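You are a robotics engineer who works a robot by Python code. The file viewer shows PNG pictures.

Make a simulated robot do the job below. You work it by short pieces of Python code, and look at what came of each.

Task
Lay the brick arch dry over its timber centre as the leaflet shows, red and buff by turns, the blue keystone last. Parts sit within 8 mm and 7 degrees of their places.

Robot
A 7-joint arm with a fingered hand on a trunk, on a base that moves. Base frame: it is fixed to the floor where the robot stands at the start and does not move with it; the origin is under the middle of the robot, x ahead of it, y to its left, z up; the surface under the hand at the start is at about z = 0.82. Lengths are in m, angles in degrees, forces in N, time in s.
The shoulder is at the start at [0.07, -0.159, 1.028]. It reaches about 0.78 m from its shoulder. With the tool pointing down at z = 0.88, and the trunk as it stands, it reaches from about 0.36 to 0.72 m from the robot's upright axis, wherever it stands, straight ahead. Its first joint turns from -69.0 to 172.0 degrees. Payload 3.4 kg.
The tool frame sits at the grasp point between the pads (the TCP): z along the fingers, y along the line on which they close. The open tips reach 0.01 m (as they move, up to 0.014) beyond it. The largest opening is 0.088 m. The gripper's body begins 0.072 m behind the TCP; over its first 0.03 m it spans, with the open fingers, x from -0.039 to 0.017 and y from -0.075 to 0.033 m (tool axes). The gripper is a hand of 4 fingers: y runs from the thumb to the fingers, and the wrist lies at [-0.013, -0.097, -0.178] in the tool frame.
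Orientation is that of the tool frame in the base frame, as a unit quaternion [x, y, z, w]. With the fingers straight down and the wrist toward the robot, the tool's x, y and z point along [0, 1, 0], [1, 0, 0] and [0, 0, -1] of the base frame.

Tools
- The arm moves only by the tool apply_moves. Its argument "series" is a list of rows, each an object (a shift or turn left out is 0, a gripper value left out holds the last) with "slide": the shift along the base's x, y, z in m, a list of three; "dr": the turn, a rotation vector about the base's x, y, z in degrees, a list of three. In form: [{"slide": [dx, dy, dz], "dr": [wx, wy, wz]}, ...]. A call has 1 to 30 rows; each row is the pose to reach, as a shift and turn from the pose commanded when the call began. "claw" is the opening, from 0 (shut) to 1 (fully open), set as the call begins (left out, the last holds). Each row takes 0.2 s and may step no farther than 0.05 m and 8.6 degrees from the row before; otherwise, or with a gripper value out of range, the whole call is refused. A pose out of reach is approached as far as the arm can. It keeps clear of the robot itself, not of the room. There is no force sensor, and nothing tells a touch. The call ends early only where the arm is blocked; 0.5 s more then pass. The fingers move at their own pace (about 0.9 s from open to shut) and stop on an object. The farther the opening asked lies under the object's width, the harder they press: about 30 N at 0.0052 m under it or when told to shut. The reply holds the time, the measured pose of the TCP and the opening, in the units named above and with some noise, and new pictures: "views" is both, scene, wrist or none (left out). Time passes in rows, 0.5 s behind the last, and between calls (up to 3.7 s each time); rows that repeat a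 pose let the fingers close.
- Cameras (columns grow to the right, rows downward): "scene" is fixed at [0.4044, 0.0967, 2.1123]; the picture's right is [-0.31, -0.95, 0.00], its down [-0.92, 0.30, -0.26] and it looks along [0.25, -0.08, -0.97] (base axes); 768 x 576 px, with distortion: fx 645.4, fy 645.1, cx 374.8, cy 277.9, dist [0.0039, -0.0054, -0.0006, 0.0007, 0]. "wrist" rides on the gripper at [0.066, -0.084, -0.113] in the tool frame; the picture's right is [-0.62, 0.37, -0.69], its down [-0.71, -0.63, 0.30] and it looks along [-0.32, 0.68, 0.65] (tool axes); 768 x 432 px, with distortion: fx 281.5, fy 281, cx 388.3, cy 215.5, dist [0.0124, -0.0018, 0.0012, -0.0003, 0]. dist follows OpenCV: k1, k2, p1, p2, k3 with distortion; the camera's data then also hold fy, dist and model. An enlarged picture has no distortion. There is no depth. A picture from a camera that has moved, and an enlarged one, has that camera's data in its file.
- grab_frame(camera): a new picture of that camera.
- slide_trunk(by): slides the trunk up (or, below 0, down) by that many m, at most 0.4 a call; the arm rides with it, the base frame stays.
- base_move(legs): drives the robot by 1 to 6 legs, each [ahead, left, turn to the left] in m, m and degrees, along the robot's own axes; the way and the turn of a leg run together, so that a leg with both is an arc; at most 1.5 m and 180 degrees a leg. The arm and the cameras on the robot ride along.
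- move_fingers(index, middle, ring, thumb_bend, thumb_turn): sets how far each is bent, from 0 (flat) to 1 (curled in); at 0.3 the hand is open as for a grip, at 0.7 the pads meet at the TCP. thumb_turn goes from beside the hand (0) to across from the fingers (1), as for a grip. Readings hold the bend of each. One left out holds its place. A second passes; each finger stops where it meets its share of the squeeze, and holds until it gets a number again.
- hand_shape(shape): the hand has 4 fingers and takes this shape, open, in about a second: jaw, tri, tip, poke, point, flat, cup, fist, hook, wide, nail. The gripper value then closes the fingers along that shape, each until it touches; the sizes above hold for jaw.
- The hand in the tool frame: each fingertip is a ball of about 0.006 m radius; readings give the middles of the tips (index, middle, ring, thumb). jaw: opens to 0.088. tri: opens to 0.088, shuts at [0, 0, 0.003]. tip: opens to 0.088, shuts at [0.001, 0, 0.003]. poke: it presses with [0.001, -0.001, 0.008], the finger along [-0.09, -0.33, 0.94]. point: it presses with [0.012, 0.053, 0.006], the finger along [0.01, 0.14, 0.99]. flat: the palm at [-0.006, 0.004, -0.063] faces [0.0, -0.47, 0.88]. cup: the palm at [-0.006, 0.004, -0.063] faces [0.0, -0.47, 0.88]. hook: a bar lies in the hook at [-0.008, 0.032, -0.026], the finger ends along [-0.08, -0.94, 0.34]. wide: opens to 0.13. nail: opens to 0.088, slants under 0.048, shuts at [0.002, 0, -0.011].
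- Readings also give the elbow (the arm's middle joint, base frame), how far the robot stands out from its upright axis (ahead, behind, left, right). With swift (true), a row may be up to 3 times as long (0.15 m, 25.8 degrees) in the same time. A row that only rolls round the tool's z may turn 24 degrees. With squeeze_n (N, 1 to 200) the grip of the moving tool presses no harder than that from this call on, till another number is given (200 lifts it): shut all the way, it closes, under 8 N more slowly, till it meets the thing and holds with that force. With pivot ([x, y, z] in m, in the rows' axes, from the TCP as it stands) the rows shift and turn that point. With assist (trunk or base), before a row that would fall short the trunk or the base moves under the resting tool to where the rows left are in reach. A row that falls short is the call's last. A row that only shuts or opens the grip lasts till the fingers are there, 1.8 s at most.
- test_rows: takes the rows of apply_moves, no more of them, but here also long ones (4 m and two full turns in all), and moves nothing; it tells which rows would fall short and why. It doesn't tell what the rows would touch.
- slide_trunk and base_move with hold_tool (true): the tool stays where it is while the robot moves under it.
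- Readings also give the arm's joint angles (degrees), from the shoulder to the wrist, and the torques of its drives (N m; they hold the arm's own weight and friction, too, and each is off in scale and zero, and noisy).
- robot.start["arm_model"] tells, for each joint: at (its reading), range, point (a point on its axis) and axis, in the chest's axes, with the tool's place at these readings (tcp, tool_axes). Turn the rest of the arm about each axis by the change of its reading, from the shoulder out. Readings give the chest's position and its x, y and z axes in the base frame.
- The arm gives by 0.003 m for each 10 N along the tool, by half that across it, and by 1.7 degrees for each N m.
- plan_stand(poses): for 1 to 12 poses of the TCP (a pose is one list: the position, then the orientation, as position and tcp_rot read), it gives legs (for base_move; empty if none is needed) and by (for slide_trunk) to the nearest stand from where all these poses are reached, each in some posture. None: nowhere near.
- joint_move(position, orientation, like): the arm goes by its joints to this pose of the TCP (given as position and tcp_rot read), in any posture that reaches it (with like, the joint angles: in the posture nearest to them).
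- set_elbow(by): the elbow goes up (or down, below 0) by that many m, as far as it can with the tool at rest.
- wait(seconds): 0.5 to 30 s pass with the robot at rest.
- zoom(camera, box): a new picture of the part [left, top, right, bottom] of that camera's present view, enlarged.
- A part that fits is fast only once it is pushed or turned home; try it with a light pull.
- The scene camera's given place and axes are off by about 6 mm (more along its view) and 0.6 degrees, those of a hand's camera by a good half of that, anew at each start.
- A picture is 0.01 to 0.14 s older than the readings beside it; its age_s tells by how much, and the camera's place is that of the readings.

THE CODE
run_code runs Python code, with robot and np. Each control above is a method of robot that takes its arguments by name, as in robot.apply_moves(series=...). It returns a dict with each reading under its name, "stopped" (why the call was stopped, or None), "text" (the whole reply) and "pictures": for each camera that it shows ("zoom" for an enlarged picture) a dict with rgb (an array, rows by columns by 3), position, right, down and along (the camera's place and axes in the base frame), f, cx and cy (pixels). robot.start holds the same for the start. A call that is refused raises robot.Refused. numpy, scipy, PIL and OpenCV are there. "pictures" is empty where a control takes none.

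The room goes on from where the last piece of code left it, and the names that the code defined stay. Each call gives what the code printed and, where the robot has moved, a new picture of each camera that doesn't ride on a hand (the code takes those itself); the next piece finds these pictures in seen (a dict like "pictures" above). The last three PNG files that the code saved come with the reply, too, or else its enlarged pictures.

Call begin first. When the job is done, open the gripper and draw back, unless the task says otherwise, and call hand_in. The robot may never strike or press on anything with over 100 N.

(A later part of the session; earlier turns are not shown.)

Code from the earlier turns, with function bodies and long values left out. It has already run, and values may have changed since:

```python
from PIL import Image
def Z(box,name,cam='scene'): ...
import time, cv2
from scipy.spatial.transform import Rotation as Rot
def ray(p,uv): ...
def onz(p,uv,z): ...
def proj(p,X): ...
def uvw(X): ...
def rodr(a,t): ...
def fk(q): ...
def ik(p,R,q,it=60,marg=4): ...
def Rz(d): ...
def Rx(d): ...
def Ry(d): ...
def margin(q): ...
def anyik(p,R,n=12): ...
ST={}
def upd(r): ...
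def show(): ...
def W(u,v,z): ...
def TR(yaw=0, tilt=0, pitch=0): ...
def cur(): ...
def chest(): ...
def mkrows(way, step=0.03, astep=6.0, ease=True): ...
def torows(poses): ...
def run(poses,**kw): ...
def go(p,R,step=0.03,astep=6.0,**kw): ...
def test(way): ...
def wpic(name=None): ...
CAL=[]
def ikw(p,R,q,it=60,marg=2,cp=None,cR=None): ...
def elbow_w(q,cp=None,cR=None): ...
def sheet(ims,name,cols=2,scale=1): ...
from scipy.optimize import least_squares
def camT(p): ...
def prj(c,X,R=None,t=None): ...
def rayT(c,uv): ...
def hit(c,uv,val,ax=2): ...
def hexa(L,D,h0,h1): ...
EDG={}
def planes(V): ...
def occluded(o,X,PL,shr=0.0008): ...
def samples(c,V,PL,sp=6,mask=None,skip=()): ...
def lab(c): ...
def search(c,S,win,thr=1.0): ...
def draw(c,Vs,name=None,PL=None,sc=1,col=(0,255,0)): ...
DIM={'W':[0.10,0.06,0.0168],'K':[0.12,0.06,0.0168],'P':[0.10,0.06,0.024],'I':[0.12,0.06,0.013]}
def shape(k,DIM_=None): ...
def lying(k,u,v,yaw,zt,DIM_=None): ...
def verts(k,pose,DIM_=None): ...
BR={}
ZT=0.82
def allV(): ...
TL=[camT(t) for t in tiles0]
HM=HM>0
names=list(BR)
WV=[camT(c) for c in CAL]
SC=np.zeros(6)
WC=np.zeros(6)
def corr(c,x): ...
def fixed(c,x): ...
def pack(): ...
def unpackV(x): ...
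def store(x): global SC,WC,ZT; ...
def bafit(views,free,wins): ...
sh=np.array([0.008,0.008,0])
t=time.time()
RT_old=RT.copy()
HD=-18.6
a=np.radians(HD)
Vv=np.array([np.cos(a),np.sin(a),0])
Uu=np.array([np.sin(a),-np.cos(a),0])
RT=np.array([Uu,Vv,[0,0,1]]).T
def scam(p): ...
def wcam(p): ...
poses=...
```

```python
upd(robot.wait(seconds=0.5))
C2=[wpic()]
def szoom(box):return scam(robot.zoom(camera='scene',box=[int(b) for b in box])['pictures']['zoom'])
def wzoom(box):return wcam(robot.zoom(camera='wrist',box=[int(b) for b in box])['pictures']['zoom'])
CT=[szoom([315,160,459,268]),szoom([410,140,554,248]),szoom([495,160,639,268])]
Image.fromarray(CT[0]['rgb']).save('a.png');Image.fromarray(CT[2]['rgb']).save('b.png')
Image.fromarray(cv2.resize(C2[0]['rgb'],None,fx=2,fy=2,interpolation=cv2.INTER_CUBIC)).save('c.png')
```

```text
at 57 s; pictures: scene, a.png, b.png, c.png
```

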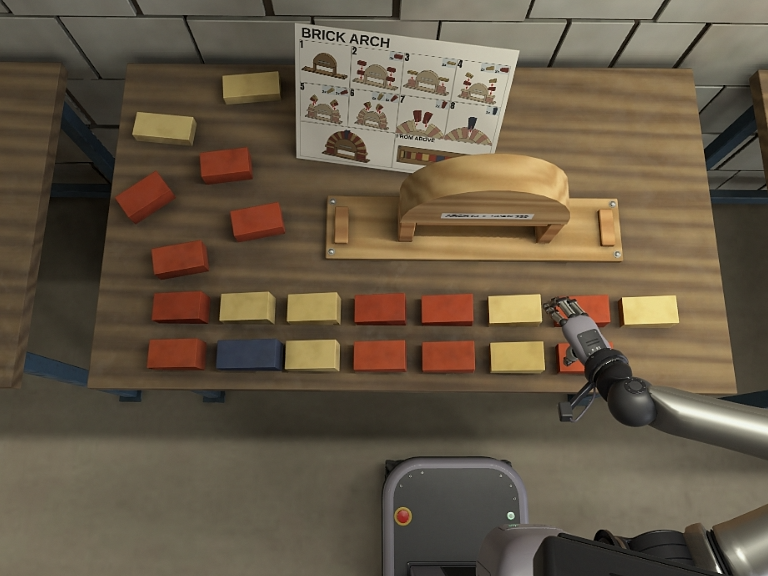

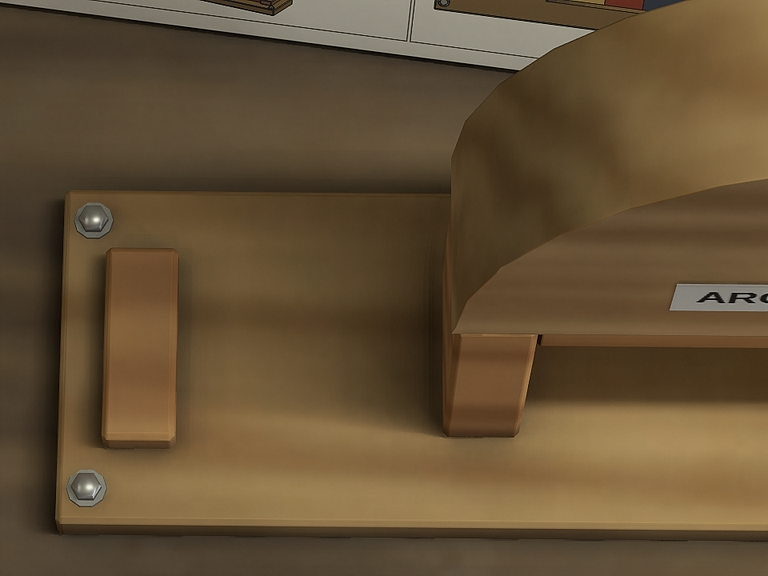

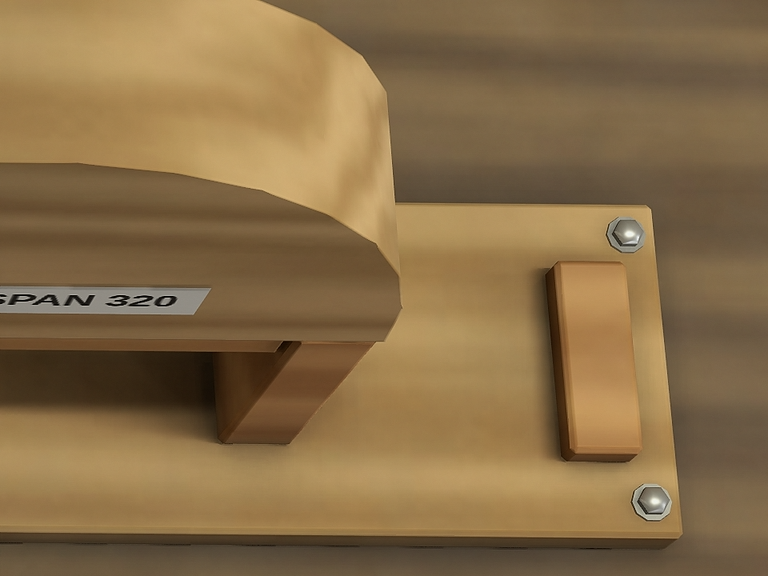

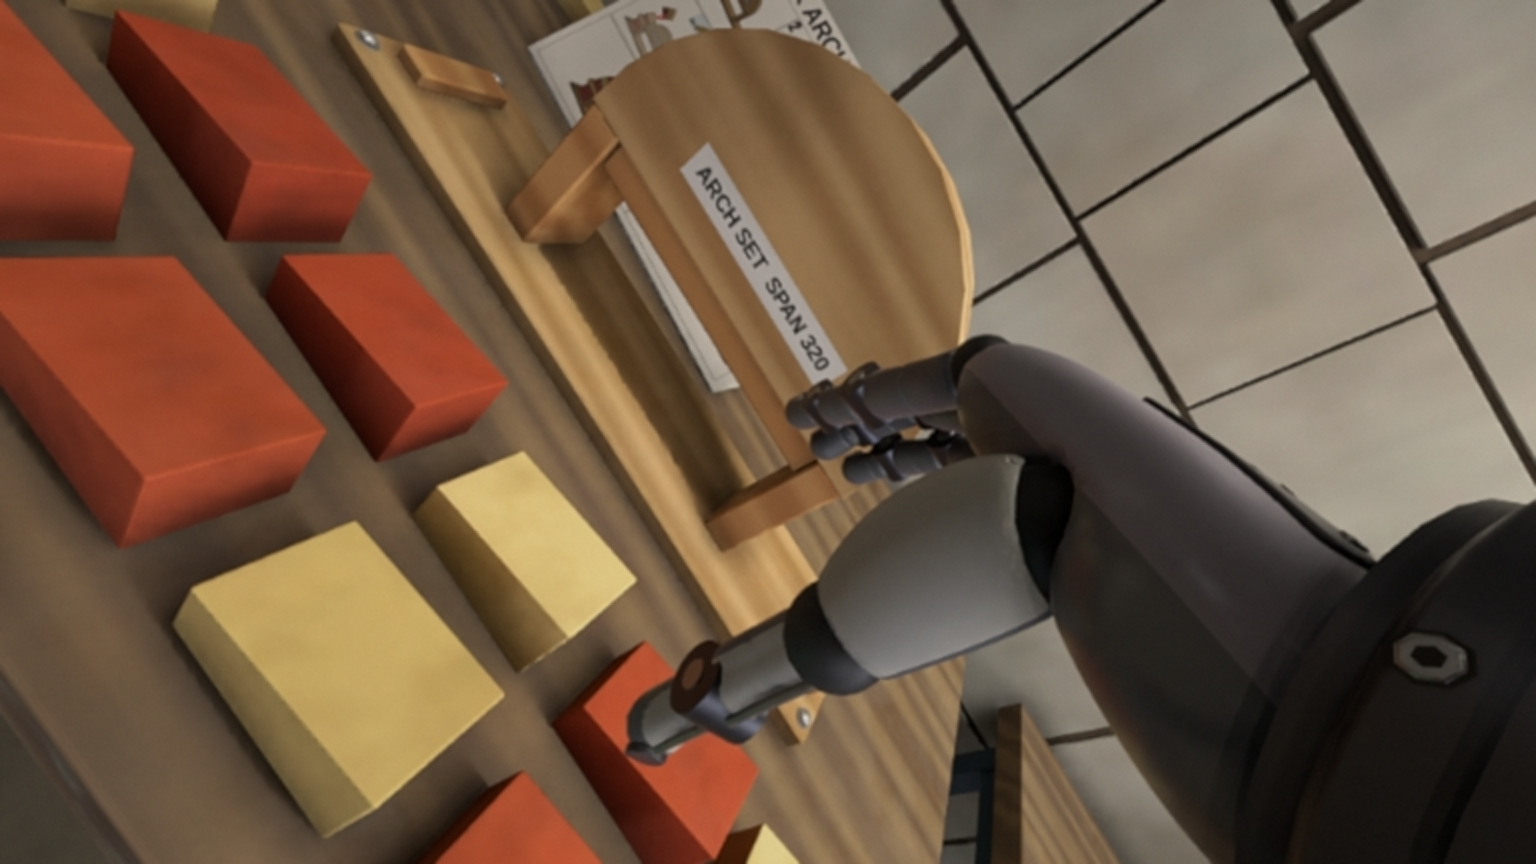

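```python
def box(u0,u1,v0,v1,z0,z1):return np.array([[u,v,z] for u in(u0,u1) for v in(v0,v1) for z in(z0,z1)])
EL=np.array(list(EDG))
CN=['uc','vc','yaw','Lp','Wp','Tp','si','so','sw','sh','li','lo','lw','Rc','Dc','zs']
CP=dict(uc=-0.02,vc=0.819,yaw=0,Lp=0.31,Wp=0.07,Tp=0.012,si=0.263,so=0.293,sw=0.04,sh=0.012,li=0.128,lo=0.158,lw=0.04,Rc=0.16,Dc=0.042,zs=0.945)
def cmodel(P):
    z1=ZT+P['Tp'];B=[box(-P['Lp'],P['Lp'],-P['Wp'],P['Wp'],ZT,z1)]
    for s in(-1,1):
        B.append(box(*sorted([s*P['si'],s*P['so']]),-P['sw'],P['sw'],z1,z1+P['sh']))
        B.append(box(*sorted([s*P['li'],s*P['lo']]),-P['lw'],P['lw'],z1,P['zs']))
    an=np.radians(np.arange(16)*12);F=np.c_[P['Rc']*np.cos(an),np.full(16,-P['Dc']),P['zs']+P['Rc']*np.sin(an)];Bk=F*[1,-1,1]
    Rr=Rz(P['yaw']*100);o=np.array([P['uc'],P['vc'],0])
    B=[b@Rr.T+o for b in B];F=F@Rr.T+o;Bk=Bk@Rr.T+o
    seg=[b[EL] for b in B]+[np.stack([F[:-1],F[1:]],1),np.stack([Bk[:-1],Bk[1:]],1),np.array([[F[0],F[15]]])]
    am=np.radians(np.arange(15)*12+6);N=np.vstack([np.c_[np.cos(am),0*am,np.sin(am)],[[0,-1,0],[0,1,0],[0,0,-1]]])@Rr.T
    Dd=(np.vstack([F,Bk])@N.T).max(0)
    return np.vstack(seg),[planes(b) for b in B]+[(N,Dd)]
def segsamples(c,seg,PL,sp,mask=None,nmax=30):
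    h,w=c['rgb'].shape[:2];I=[];Ss=[]
    for i,(A,B) in enumerate(seg):
        if min(((np.array([A,B])-c['t'])@c['R'])[:,2])<0.02:continue
        pa,pb=prj(c,[A,B]);n=int(min(np.linalg.norm(pa-pb)/sp,nmax))
        if n<2:continue
        I+= [i]*n;Ss+=list(np.linspace(.12,.88,n))
    if not I:return np.zeros((0,8))
    I=np.array(I);s=np.array(Ss);d=seg[I,1]-seg[I,0];X=seg[I,0]+s[:,None]*d;uv=prj(c,X)
    ok=(uv[:,0]>6)&(uv[:,0]<w-7)&(uv[:,1]>6)&(uv[:,1]<h-7)&~occluded(c['t'],X,PL,0.0004)
    if mask is not None:
        ui=np.clip(uv.round().astype(int),0,[w-1,h-1]);ok&=~mask[ui[:,1],ui[:,0]]
    tg=prj(c,X+1e-4*d)-uv;tg/=np.linalg.norm(tg,axis=1)[:,None]+1e-12
    return np.c_[I,I,s,uv,-tg[:,1],tg[:,0],0*s][ok]
def segfit(model,x,views,wins,extraPL=[],prior=None,verbose=True,thr=1.0):
    x=np.array(x,float);x0=x.copy()
    for win in wins:
        seg,PL=model(x);obs=[]
        for c in views:
            S=segsamples(c,seg,PL+extraPL,c.get('sp',8),c.get('mask'))
            if len(S):
                m,ok,g=search(c,S,win,thr);obs.append((c,np.c_[S,m][ok]))
        def res(y,per=False):
            seg=model(y)[0];out=[]
            for c,O in obs:
                i=O[:,0].astype(int);X=seg[i,0]+O[:,2:3]*(seg[i,1]-seg[i,0])
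                out.append(((prj(c,X)-O[:,8:10])*O[:,5:7]).sum(1)*c.get('w',1))
            if per:return out
            return np.r_[np.concatenate(out),(y-x0)/(prior if prior is not None else 0.02)]
        s=least_squares(res,x,loss='cauchy',f_scale=max(0.7,win/5),max_nfev=10,x_scale=0.001);x=s.x
    if verbose:print('fit n,med',[(len(o),float(np.median(np.abs(o)).round(2))) for o in res(x,True) if len(o)])
    return x
def drawseg(c,seg,PL,sc=1,col=(0,255,0),im=None):
    if im is None:
        im=np.ascontiguousarray(c['rgb']).copy()
        if sc!=1:im=cv2.resize(im,None,fx=sc,fy=sc,interpolation=cv2.INTER_CUBIC)
    for A,B in seg:
        X=A+np.linspace(0,1,25)[:,None]*(B-A)
        if (((X-c['t'])@c['R'])[:,2]<0.02).any():continue
        uv=(prj(c,X)+0.5)*sc-0.5;oc=occluded(c['t'],X,PL,0.0004)
        for k in range(24):
            if not(oc[k] or oc[k+1]) and np.abs(uv[k:k+2]).max()<5000:
                cv2.line(im,tuple((uv[k]*16).astype(int)),tuple((uv[k+1]*16).astype(int)),col,1,cv2.LINE_AA,4)
    return im
WV=[wcam(c) for c in CAL+C2]
for c in WV:c['mask']=HM
print(hit(CT[0],[(56,521),(66,192),(106,249),(178,249),(174,440),(445,436),(519,436)],ZT+0.012))
print(hit(CT[2],[(682,536),(651,206),(555,262),(625,262),(642,452),(222,443),(289,443)],ZT+0.012))
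seg,PL=cmodel(CP)
sheet([drawseg(c,seg,PL) for c in [CT[0],CT[2],WV[0],WV[-1]]],'a.png')
```

```text
[[-0.3224  0.7514  0.831 ]
 [-0.3225  0.8899  0.831 ]
 [-0.3058  0.8656  0.831 ]
 [-0.2769  0.8658  0.831 ]
 [-0.2769  0.7853  0.831 ]
 [-0.1702  0.7879  0.831 ]
 [-0.141   0.7882  0.831 ]]
[[0.2971 0.7509 0.831 ]
 [0.2977 0.8895 0.831 ]
 [0.2571 0.8651 0.831 ]
 [0.2851 0.8653 0.831 ]
 [0.2846 0.7853 0.831 ]
 [0.1195 0.7875 0.831 ]
 [0.1459 0.7878 0.831 ]]
at 57 s; pictures: a.png
```

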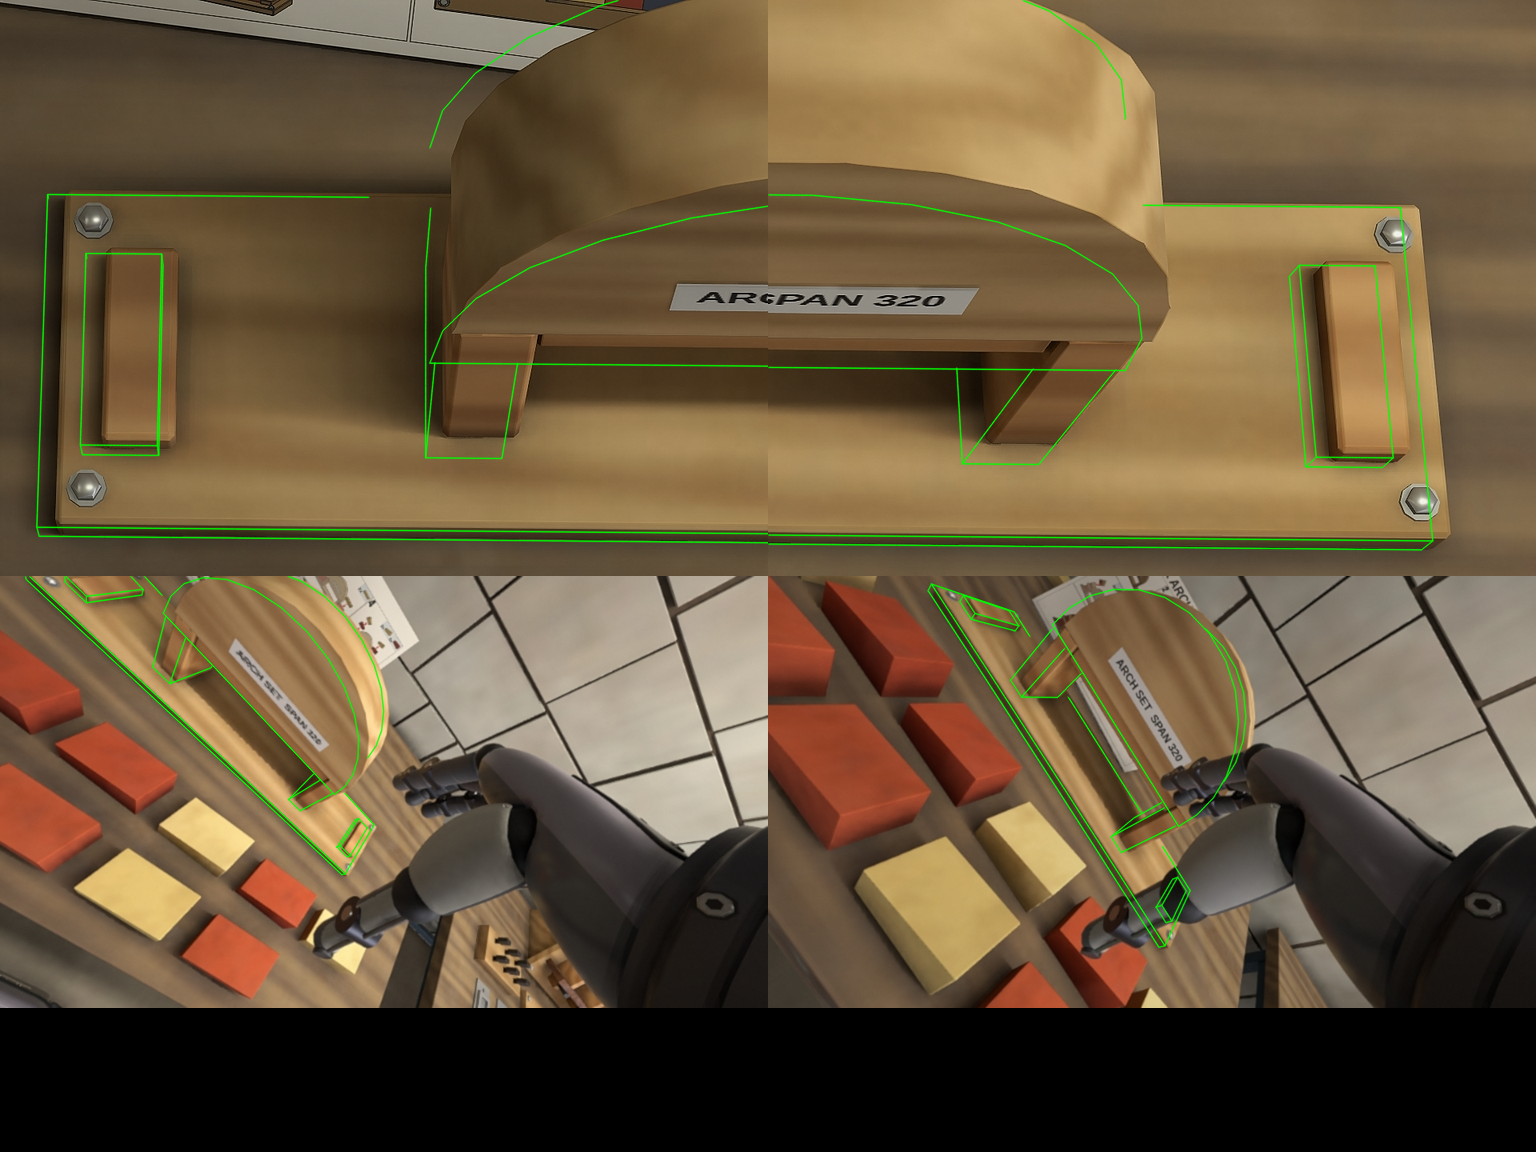

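```python
CP.update(uc=-0.0123,vc=0.820,lw=0.0325,Dc=0.0325,zs=0.948)
BPL=[planes(V) for V in allV()]
for c in CT:c['sp']=12;c['w']=0.6
x=segfit(lambda y:cmodel(dict(zip(CN,y))),[CP[k] for k in CN],CT+[WV[i] for i in(0,1,2,4,5,6,7,11)],[10,7,5,3,3],BPL)
CP=dict(zip(CN,x));print({k:round(float(v),4) for k,v in CP.items()})
seg,PL=cmodel(CP)
sheet([drawseg(c,seg,PL) for c in [CT[0],CT[2],WV[4],WV[-1]]],'a.png')
```

```text
fit n,med [(217, 0.45), (184, 0.49), (200, 0.41), (209, 0.47), (122, 0.64), (158, 0.43), (158, 0.59), (128, 0.45), (143, 0.36), (175, 0.36), (221, 0.49)]
{'uc': -0.0129, 'vc': 0.8181, 'yaw': 0.0001, 'Lp': 0.3087, 'Wp': 0.0694, 'Tp': 0.0168, 'si': 0.2634, 'so': 0.2915, 'sw': 0.0387, 'sh': 0.0119, 'li': 0.1288, 'lo': 0.1582, 'lw': 0.032, 'Rc': 0.1591, 'Dc': 0.034, 'zs': 0.9558}
at 57 s; pictures: a.png
```

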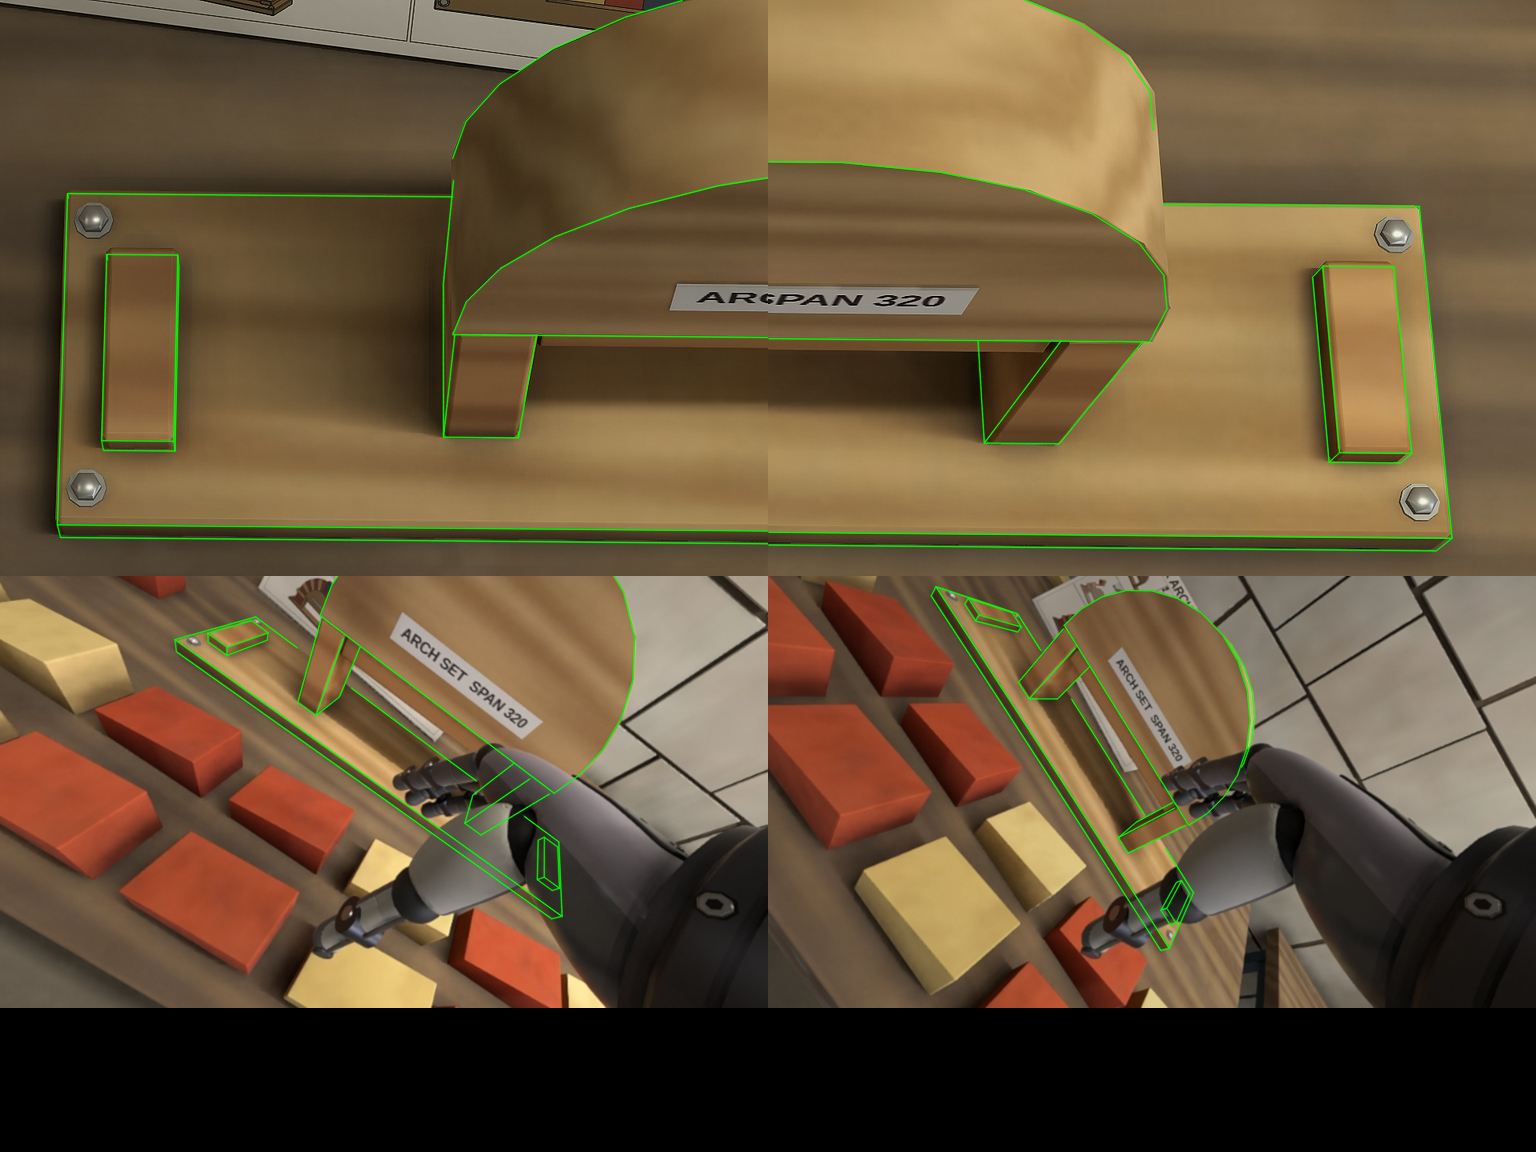

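```python
cs=scam(seen['scene'])
print('table',hit(cs,[(89,387),(736,391),(693,69),(128,64)],ZT))
print('feet',hit(cs,[(120,401),(140,401),(203,402),(224,402),(568,405),(590,405),(652,424),(674,424)],0))
print('leaflet',hit(cs,[(296,170),(400,181)],ZT))
print('base',hit(cs,[(383,520),(528,520),(455,456)],0.3))
def quat(R):return list(Rot.from_matrix(R).as_quat())
for n in ['i1','i0','p3','p2']:
    b=BR[n];print(n,robot.plan_stand(poses=[list(W(b['u'],b['v'],0.835))+quat(TR(b['yaw']))])['text'])
Z([390,135,470,180],'a.png');Z([315,122,380,171],'b.png');Z([90,370,250,430],'c.png')
```

```text
table [[-0.7871  0.4806  0.819 ]
 [ 0.5011  0.4847  0.819 ]
 [ 0.5052  1.2156  0.819 ]
 [-0.7912  1.217   0.819 ]]
feet [[-1.0407  0.519   0.    ]
 [-0.976   0.5196  0.    ]
 [-0.7721  0.5184  0.    ]
 [-0.7042  0.519   0.    ]
 [ 0.4067  0.5198  0.    ]
 [ 0.4776  0.5205  0.    ]
 [ 0.671   0.4624  0.    ]
 [ 0.7414  0.463   0.    ]]
leaflet [[-0.394   0.9556  0.819 ]
 [-0.1663  0.9317  0.819 ]]
base [[-0.1925  0.1914  0.3   ]
 [ 0.191   0.195   0.3   ]
 [ 0.0021  0.3565  0.3   ]]
i1 legs: [[0.375, 0.45, 0.0]]
by: -0.1
i0 legs: [[0.225, 0.525, 0.0], [0.0, 0.0, 60.0]]
by: -0.1
p3 legs: [[0.375, 0.375, 0.0]]
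by: 0.0
p2 legs: [[0.375, 0.45, 0.0]]
by: 0.0
at 57 s; pictures: scene, a.png, b.png, c.png
```

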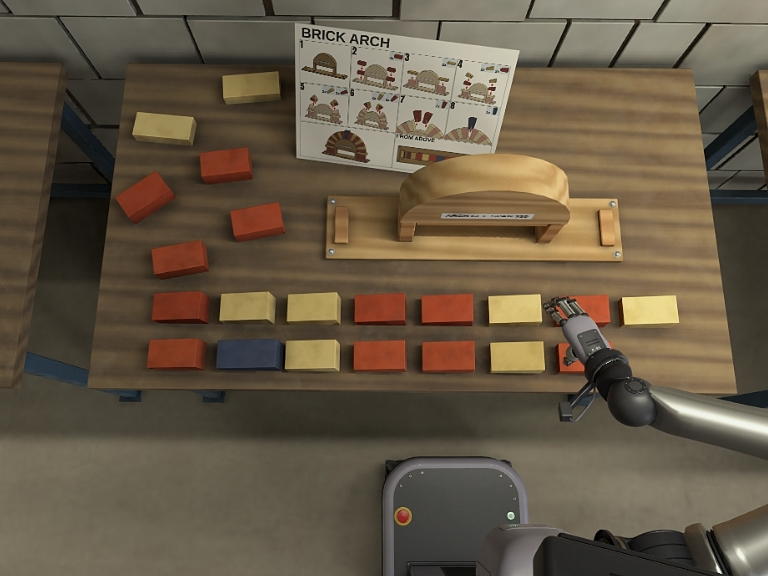

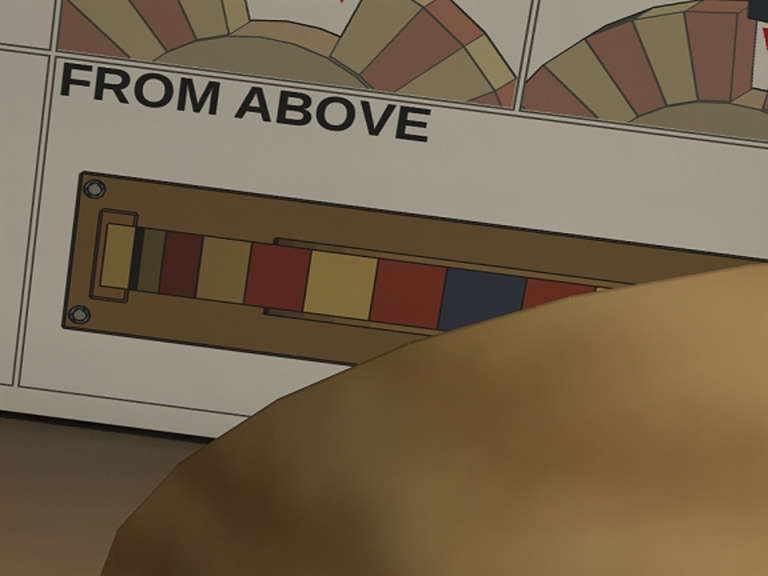

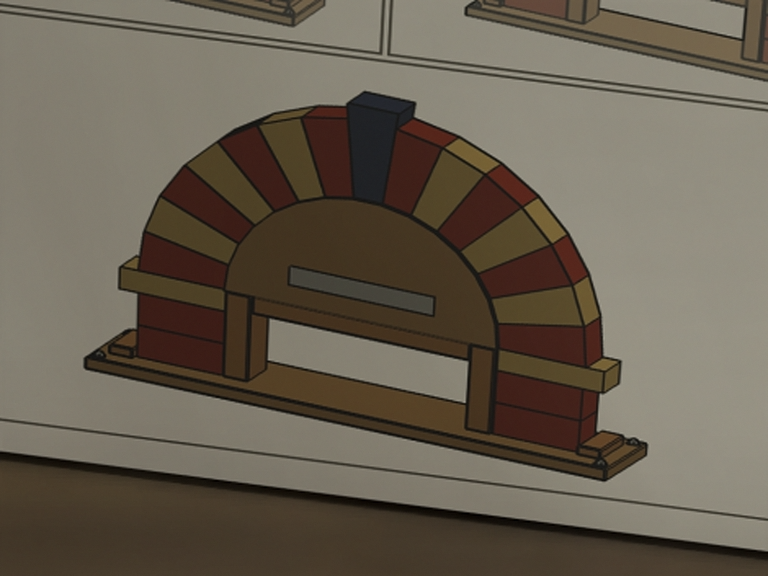

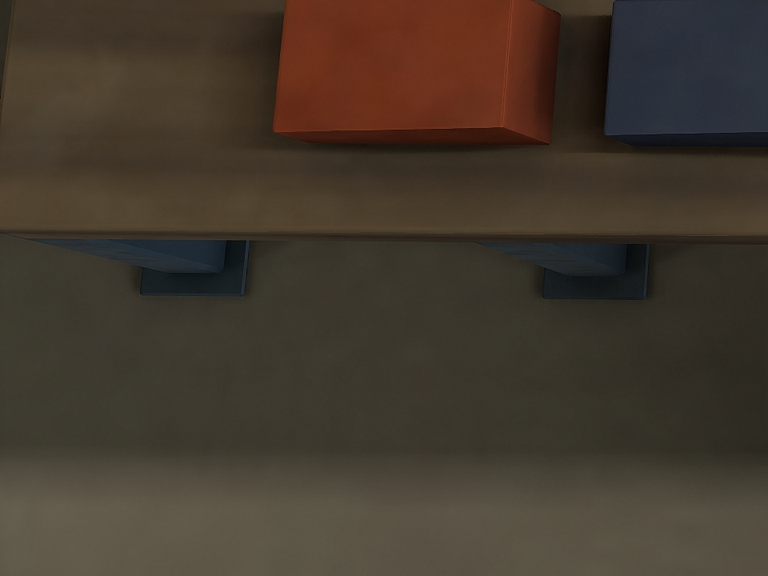

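```python
print(hit(cs,[(450,565)],0.3))
def grid(c,pts,sc=1):
    im=np.ascontiguousarray(c['rgb']).copy()
    if sc!=1:im=cv2.resize(im,None,fx=sc,fy=sc,interpolation=cv2.INTER_CUBIC)
    for X,l in pts:
        p=((prj(c,X)[0]+.5)*sc).astype(int);cv2.circle(im,tuple(p),2,(0,255,0),-1);cv2.putText(im,l,tuple(p+3),0,0.35,(0,255,255),1)
    return im
pts=[((0.0156,0.127+dv,z),f'{dv:.2f},{z}') for dv in(-0.1,0,0.1) for z in(0.4,0.6,0.8,0.9,1.0,1.1)]
sheet([grid(WV[i],pts) for i in(8,9,10)],'a.png',2)
```

```text
[[-0.0177  0.083   0.3   ]]
at 57 s; pictures: a.png
```

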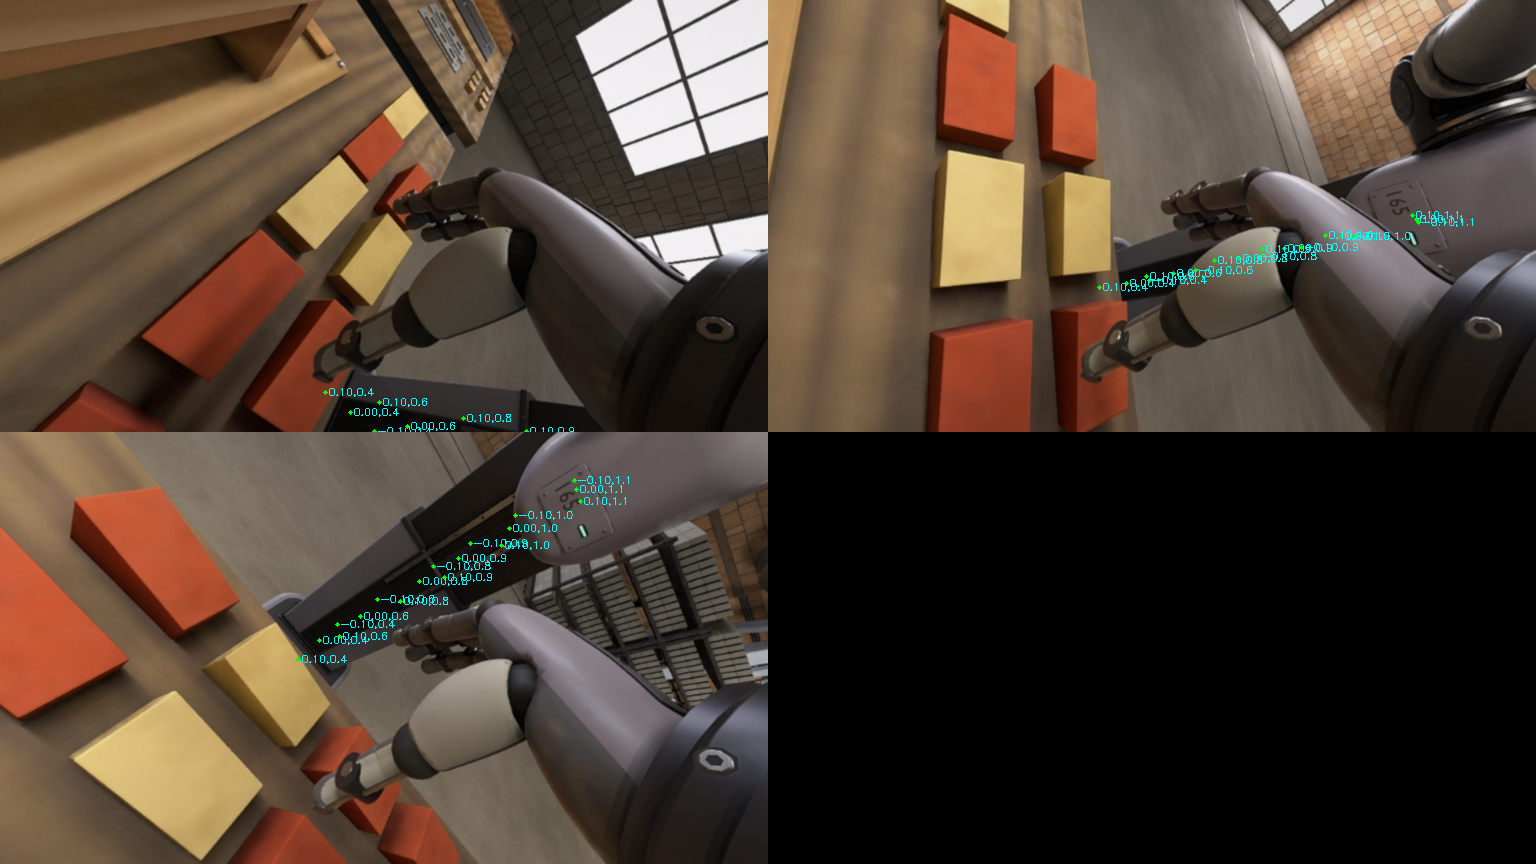

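```python
def path(way,step=0.03,astep=6.0,**kw):
    t=test(way)['text']
    if not t.startswith('every row'): raise RuntimeError(t)
    return run(mkrows(way,step,astep),**kw)
def hold(n=1,**kw):
    return upd(robot.apply_moves(series=[{'slide':[0,0,0]}]*n,**kw))
path([(W(-0.05,0.58,1.05),TR(0,20)),(W(-0.15,0.55,1.1),TR(0,85))]);show()
HP=[]
for cl in(0.85,0.625):
    hold(4,claw=cl);print(ST['finger_gap'],ST['fingertips'],ST['bend'])
    pc=prj(cs,RT.T@cur()[0])[0]
    z=szoom([pc[0]-25,pc[1]-50,pc[0]+155,pc[1]+85]);HP.append((z,cur()))
def toolgrid(c,pose,x=0):
    im=np.ascontiguousarray(c['rgb']).copy();p,R=pose
    for y in np.arange(-0.12,0.081,0.02):
        for zz in np.arange(-0.2,0.021,0.02):
            q=prj(c,RT.T@(p+R@[x,y,zz]))[0].astype(int);cv2.circle(im,tuple(q),2,(0,0,255) if abs(y)<1e-6 or abs(zz)<1e-6 else(0,255,0),-1)
    return im
sheet([toolgrid(*h) for h in HP],'a.png')
```

```text
tcp uvz [-0.149   0.549   1.1005] gap 0.0876 q [73.6, 38.3, 88.3, 128.0, -12.6, 37.7, -6.1] base uv [0.0139 0.1273] -18.2 chestz 1.1865
0.0759 [[0.005, 0.0433, 0.0028], [-0.0093, 0.0418, 0.0029], [-0.0229, 0.0442, -0.0006], [0.0001, -0.0425, 0.0027]] [0.36, 0.36, 0.36, 0.35, 0.98]
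0.055 [[0.0053, 0.0327, 0.0036], [-0.0087, 0.033, 0.0028], [-0.0234, 0.0348, -0.0004], [0.0002, -0.0347, 0.0037]] [0.45, 0.45, 0.45, 0.45, 0.99]
at 66 s; pictures: scene, a.png
```

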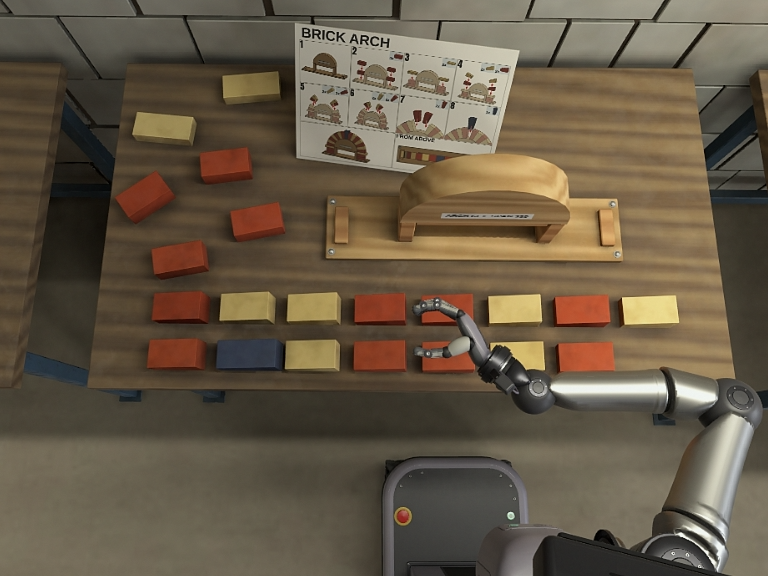

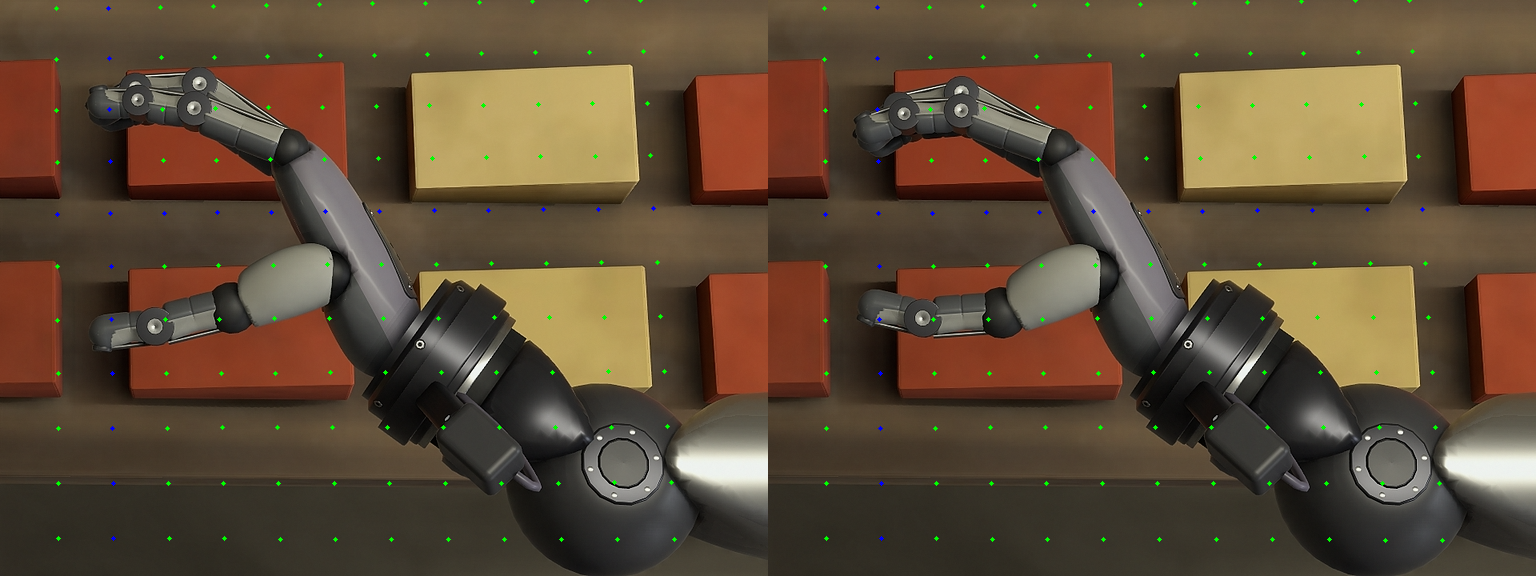

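```python
def tri(obs):
    A=np.zeros((3,3));b=np.zeros(3)
    for c,uv in obs:
        d=rayT(c,uv)[0];d/=np.linalg.norm(d);M=np.eye(3)-np.outer(d,d);A+=M;b+=M@c['t']
    return np.linalg.solve(A,b)
TRc=tri([(cs,(520,50)),(WV[0],(417,65))]);print(TRc)
BL=hit(cs,(296,169),ZT)[0];e=hit(cs,(400,181),ZT)[0]-BL;e/=np.linalg.norm(e)
TLc=TRc-e*((TRc-BL)@e);BRc=BL+e*((TRc-BL)@e);print(BL,BRc,TLc,prj(cs,TLc))
nb=np.array([-e[1],e[0],0])
LEAF=np.array([BL,TLc,BL+nb*0.2,TLc+nb*0.03,BRc,TRc,BRc+nb*0.2,TRc+nb*0.03])
TABLE=box(-0.79,0.505,0.48,1.218,0.76,ZT)
WALL=box(-2,2,1.235,1.5,0,3)
def handsph(g):
    S=[]
    def seg(a,b,r,n):
        for s in np.linspace(0,1,n):S.append([*(np.array(a)*(1-s)+np.array(b)*s),r])
    for x in(0.005,-0.009,-0.023):
        seg((x,g/2+0.006,0.003),(x,g/2+0.008,-0.01),0.0065,3);seg((x,g/2+0.008,-0.01),(x,0.044+(g-0.055)*0.25,-0.031),0.0065,4);seg((x,0.044+(g-0.055)*0.25,-0.031),(x,0.025,-0.068),0.0075,6)
    seg((0,-g/2-0.006,0.003),(0,-0.04-(g-0.055)*0.3,-0.016),0.0065,4);seg((0,-0.04-(g-0.055)*0.3,-0.016),(0.003,-0.037,-0.045),0.007,5)
    S.append([0.004,-0.032,-0.055,0.012]);S.append([0.004,-0.026,-0.07,0.015])
    for x in(-0.025,-0.011,0.003):seg((x,0.01,-0.077),(x,-0.045,-0.1),0.015,4)
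    S.append([-0.013,-0.056,-0.123,0.036]);S.append([-0.013,-0.075,-0.15,0.028]);S.append([-0.013,-0.097,-0.182,0.04])
    S.append([0.071,-0.092,-0.123,0.024]);seg((0.02,-0.07,-0.125),(0.06,-0.088,-0.125),0.012,3)
    return np.array(S)
POSE={n:lying(b['k'],b['u'],b['v'],b['yaw'],ZT) for n,b in BR.items()}
DIM['P']=[0.1008,0.0552,0.0225];DIM['I']=[0.125,0.0552,0.015];DIM['W']=[0.1003,0.0552,0.0168];DIM['K']=[0.1203,0.0552,0.0168]
POSE={n:lying(b['k'],b['u'],b['v'],b['yaw'],ZT) for n,b in BR.items()}
def bv(n,pose=None):return verts(BR[n]['k'],pose or POSE[n])
CSEG,CPL=cmodel(CP)
FIX={'plate':CPL[0],'stopL':CPL[1],'legL':CPL[2],'stopR':CPL[3],'legR':CPL[4],'centre':CPL[5],'leaf':planes(LEAF),'table':planes(TABLE),'wall':planes(WALL)}
def obstacles(skip=()):
    O={k:v for k,v in FIX.items() if k not in skip}
    for n in POSE:
        if n not in skip:O[n]=planes(bv(n))
    return O
def mind(S,O):
    out={k:float(((S[:,:3]@N.T-D).max(1)-S[:,3]).min()) for k,(N,D) in O.items()}
    return out
def toT(p,R):return RT.T@p,RT.T@R
def toB(p,R):return RT@p,RT@R
def brickpts(k):
    V=shape(k);return np.vstack([V[a]+np.linspace(0,1,9)[:,None]*(V[b]-V[a]) for a,b in EDG])
HELD=None  # (name, (p,R) in tool frame)
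def clear(poses,g,skip=(),held=None,q=None,top=3,cp=None,cR=None,arm=True):
    O=obstacles(tuple(skip)+((held[0],) if held else ()));H=handsph(g);best={}
    q=np.array(ST['joint angles']) if q is None else q
    if cp is None:cp,cR=chest()
    for i,(p,R) in enumerate(poses):
        pt,Rt=toT(p,R);parts={'hand':np.c_[H[:,:3]@Rt.T+pt,H[:,3]]}
        if arm:
            q,ok=ikw(p,R,q,cp=cp,cR=cR);Pj=(fk(q)[2]@cR.T+cp)@RT
            s=np.linspace(0,1,8)[:,None];parts['arm']=np.c_[np.vstack([Pj[3]*(1-s)+Pj[5]*s,Pj[1]*(1-s)+Pj[3]*s]),np.r_[np.linspace(.055,.04,8),np.full(8,.06)]]
        if held:
            X=(brickpts(BR[held[0]]['k'])@held[1][1].T+held[1][0])@Rt.T+pt;parts['brick']=np.c_[X,np.zeros(len(X))]
        for pn,S in parts.items():
            for k,d in mind(S,O).items():
                if d<best.get((pn,k),(9,))[0]:best[(pn,k)]=(round(d,4),i)
    return sorted(best.items(),key=lambda t:t[1][0])[:top]
print(clear([cur()],0.055))
# look under the table
upd(robot.base_move(legs=[[-0.2,0.25,0]]));show()
```

```text
[0.0435 1.0789 1.079 ]
[-0.3941  0.958   0.819 ] [0.0239 0.9097 0.819 ] [-0.3745  1.1273  1.079 ] [[294.0542  26.1586]]
[(('arm', 'b5'), (0.1503, 0)), (('arm', 'f5'), (0.1504, 0)), (('hand', 'b3'), (0.1561, 0))]
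tcp uvz [-0.4068  0.3416  1.1005] gap 0.0552 q [73.6, 38.2, 88.2, 128.0, -12.7, 37.8, -6.1] base uv [-0.2382 -0.076 ] -17.7 chestz 1.1866
at 68 s; pictures: scene
```

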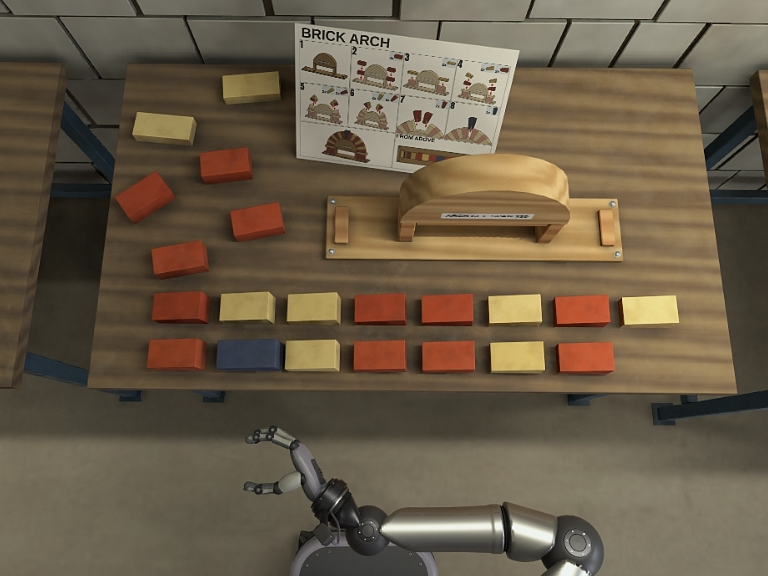

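```python
path([(W(-0.35,0.33,0.98),TR(25,0))],claw=1.0);show()
upd(robot.slide_trunk(by=-0.35));show()
w=wpic('a.png')
upd(robot.slide_trunk(by=0.35));show()
c=wcam(w)
print(prj(c,[(-0.738,0.555,0),(0.44,0.555,0),(-0.738,1.15,0),(0.44,1.15,0)]))
```

```text
tcp uvz [-0.3495  0.3314  0.9786] gap 0.0816 q [137.7, -1.5, 44.6, 120.7, 62.6, 33.0, -66.3] base uv [-0.2382 -0.0762] -17.7 chestz 1.1867
tcp uvz [-0.3488  0.3316  0.628 ] gap 0.0816 q [137.2, -1.1, 44.7, 120.8, 62.1, 33.5, -66.3] base uv [-0.2382 -0.0762] -17.7 chestz 0.839
tcp uvz [-0.3499  0.332   0.9781] gap 0.0816 q [137.7, -1.1, 44.7, 120.8, 62.8, 33.1, -66.7] base uv [-0.2382 -0.0762] -17.7 chestz 1.1858
[[206.6909 138.3908]
 [392.0007 557.5288]
 [361.2143 130.0516]
 [474.7818 387.0556]]
at 84 s; pictures: scene, a.png
```

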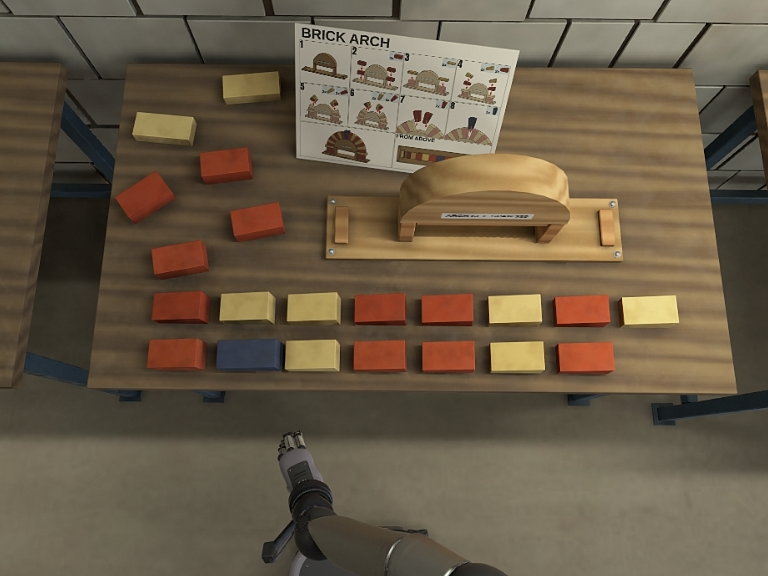

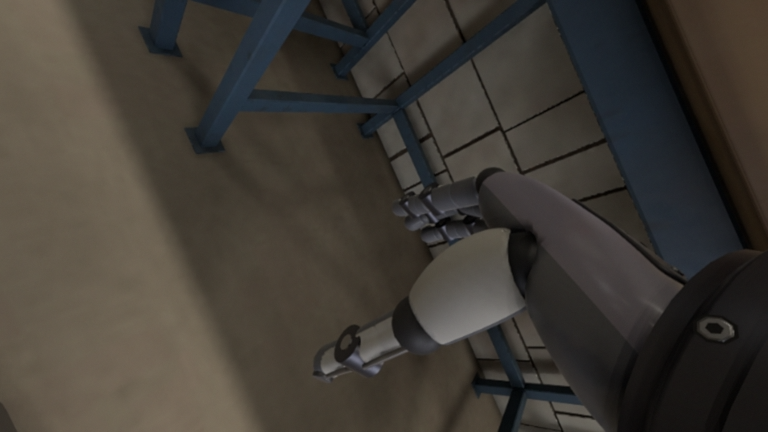

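```python
def baseuv():
    b=ST['robot x, y, heading'];X=RT.T@[b[0],b[1],0];return X[0],X[1],b[2]-HD
def base_to(u,v,h=0,tol=0.012,g=0.088,minc=0.02):
    assert -0.455<=u<=0.16 or v<0.22
    assert v<=0.47
    for it in range(3):
        u0,v0,h0=baseuv()
        if np.hypot(u-u0,v-v0)<tol and abs(h-h0)<1.5:break
        d=W(u-u0,v-v0,0);hh=ST['robot x, y, heading'][2];loc=Rz(-hh)@d
        p,R=cur();cp,cR=chest();worst=[]
        for s in np.linspace(0,1,12):
            Q=Rz((h-h0)*s);b0=W(u0,v0,0)
            f=lambda x:Q@(x-b0)+b0+d*s
            worst+=clear([(f(p),Q@R)],g,held=HELD,cp=f(cp),cR=Q@cR,top=1)
        w=min(worst,key=lambda t:t[1][0])
        if w[1][0]<minc:raise RuntimeError(f'base path tight {w}')
        turn=h-h0 if abs(h-h0)>0.7 else 0
        loc=Rz(-turn/2)@loc
        r=upd(robot.base_move(legs=[[float(loc[0]),float(loc[1]),float(turn)]]))
        if r.get('stopped'):print(r['text']);raise RuntimeError('base stopped')
    print('base',np.round(baseuv(),3))
def mul(A,B):return A[0]+A[1]@B[0],A[1]@B[1]
def inv(A):return -A[1].T@A[0],A[1].T
def Gr(beta=0,flip=False,r=0,t=0,xo=0.004):
    R=np.diag([1.,-1,-1]) if flip else np.diag([-1.,1,-1])
    R=Ry(beta)@R
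    return np.array([r,0,t])+R@[xo,0,-0.003],R
def toolat(bp,G):return toB(*mul(bp,G))
def up(P,dz,du=0,dv=0):return P[0]+W(du,dv,dz),P[1]
def err(P):
    p,R=cur();return RT.T@(p-P[0])*1000,RT.T@np.degrees(Rot.from_matrix(R@P[1].T).as_rotvec())
def settle(P,n=3,tol=0.6,atol=0.35):
    for i in range(n):
        e,a=err(P)
        if np.abs(e).max()<tol and np.abs(a).max()<atol:break
        run([P,P])
    e,a=err(P);return e.round(1),a.round(2)
def safe(way,g=0.088,skip=(),minc=0.008,step=0.03,astep=6.0,**kw):
    poses=mkrows(way,step,astep)
    c=clear(poses,g,skip,HELD)
    if c[0][1][0]<minc:raise RuntimeError(f'tight {c}')
    t=test(way)['text']
    if not t.startswith('every row'): raise RuntimeError(t)
    run(poses,**kw);return c
safe([(W(-0.3,0.38,1.05),TR(5,0))])
base_to(-0.42,0.28)
G=Gr(-15);P=toolat(POSE['p0'],G)
print(clear([P],0.078))
print(safe([up(P,0.08)],claw=0.88));print(settle(up(P,0.08)));show()
w=wcam(wpic());Image.fromarray(draw(w,[bv(n) for n in POSE])).save('a.png')
```

```text
base [-0.415  0.282 -0.2  ]
[(('hand', 'p0'), (0.0073, 0)), (('hand', 'table'), (0.0137, 0)), (('hand', 'b0'), (0.0192, 0))]
[(('hand', 'p0'), (0.0487, 8)), (('hand', 'b0'), (0.0499, 8)), (('hand', 'p2'), (0.0748, 8))]
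(array([ 0.6, -1.1,  1. ]), array([ 0.02, -0.15, -0.07]))
tcp uvz [-0.6255  0.7387  0.9244] gap 0.0791 q [89.9, -15.5, 74.9, 76.3, 54.3, 84.3, -98.1] base uv [-0.4149  0.2819] -18.8 chestz 1.1792
at 98 s; pictures: scene, a.png
```

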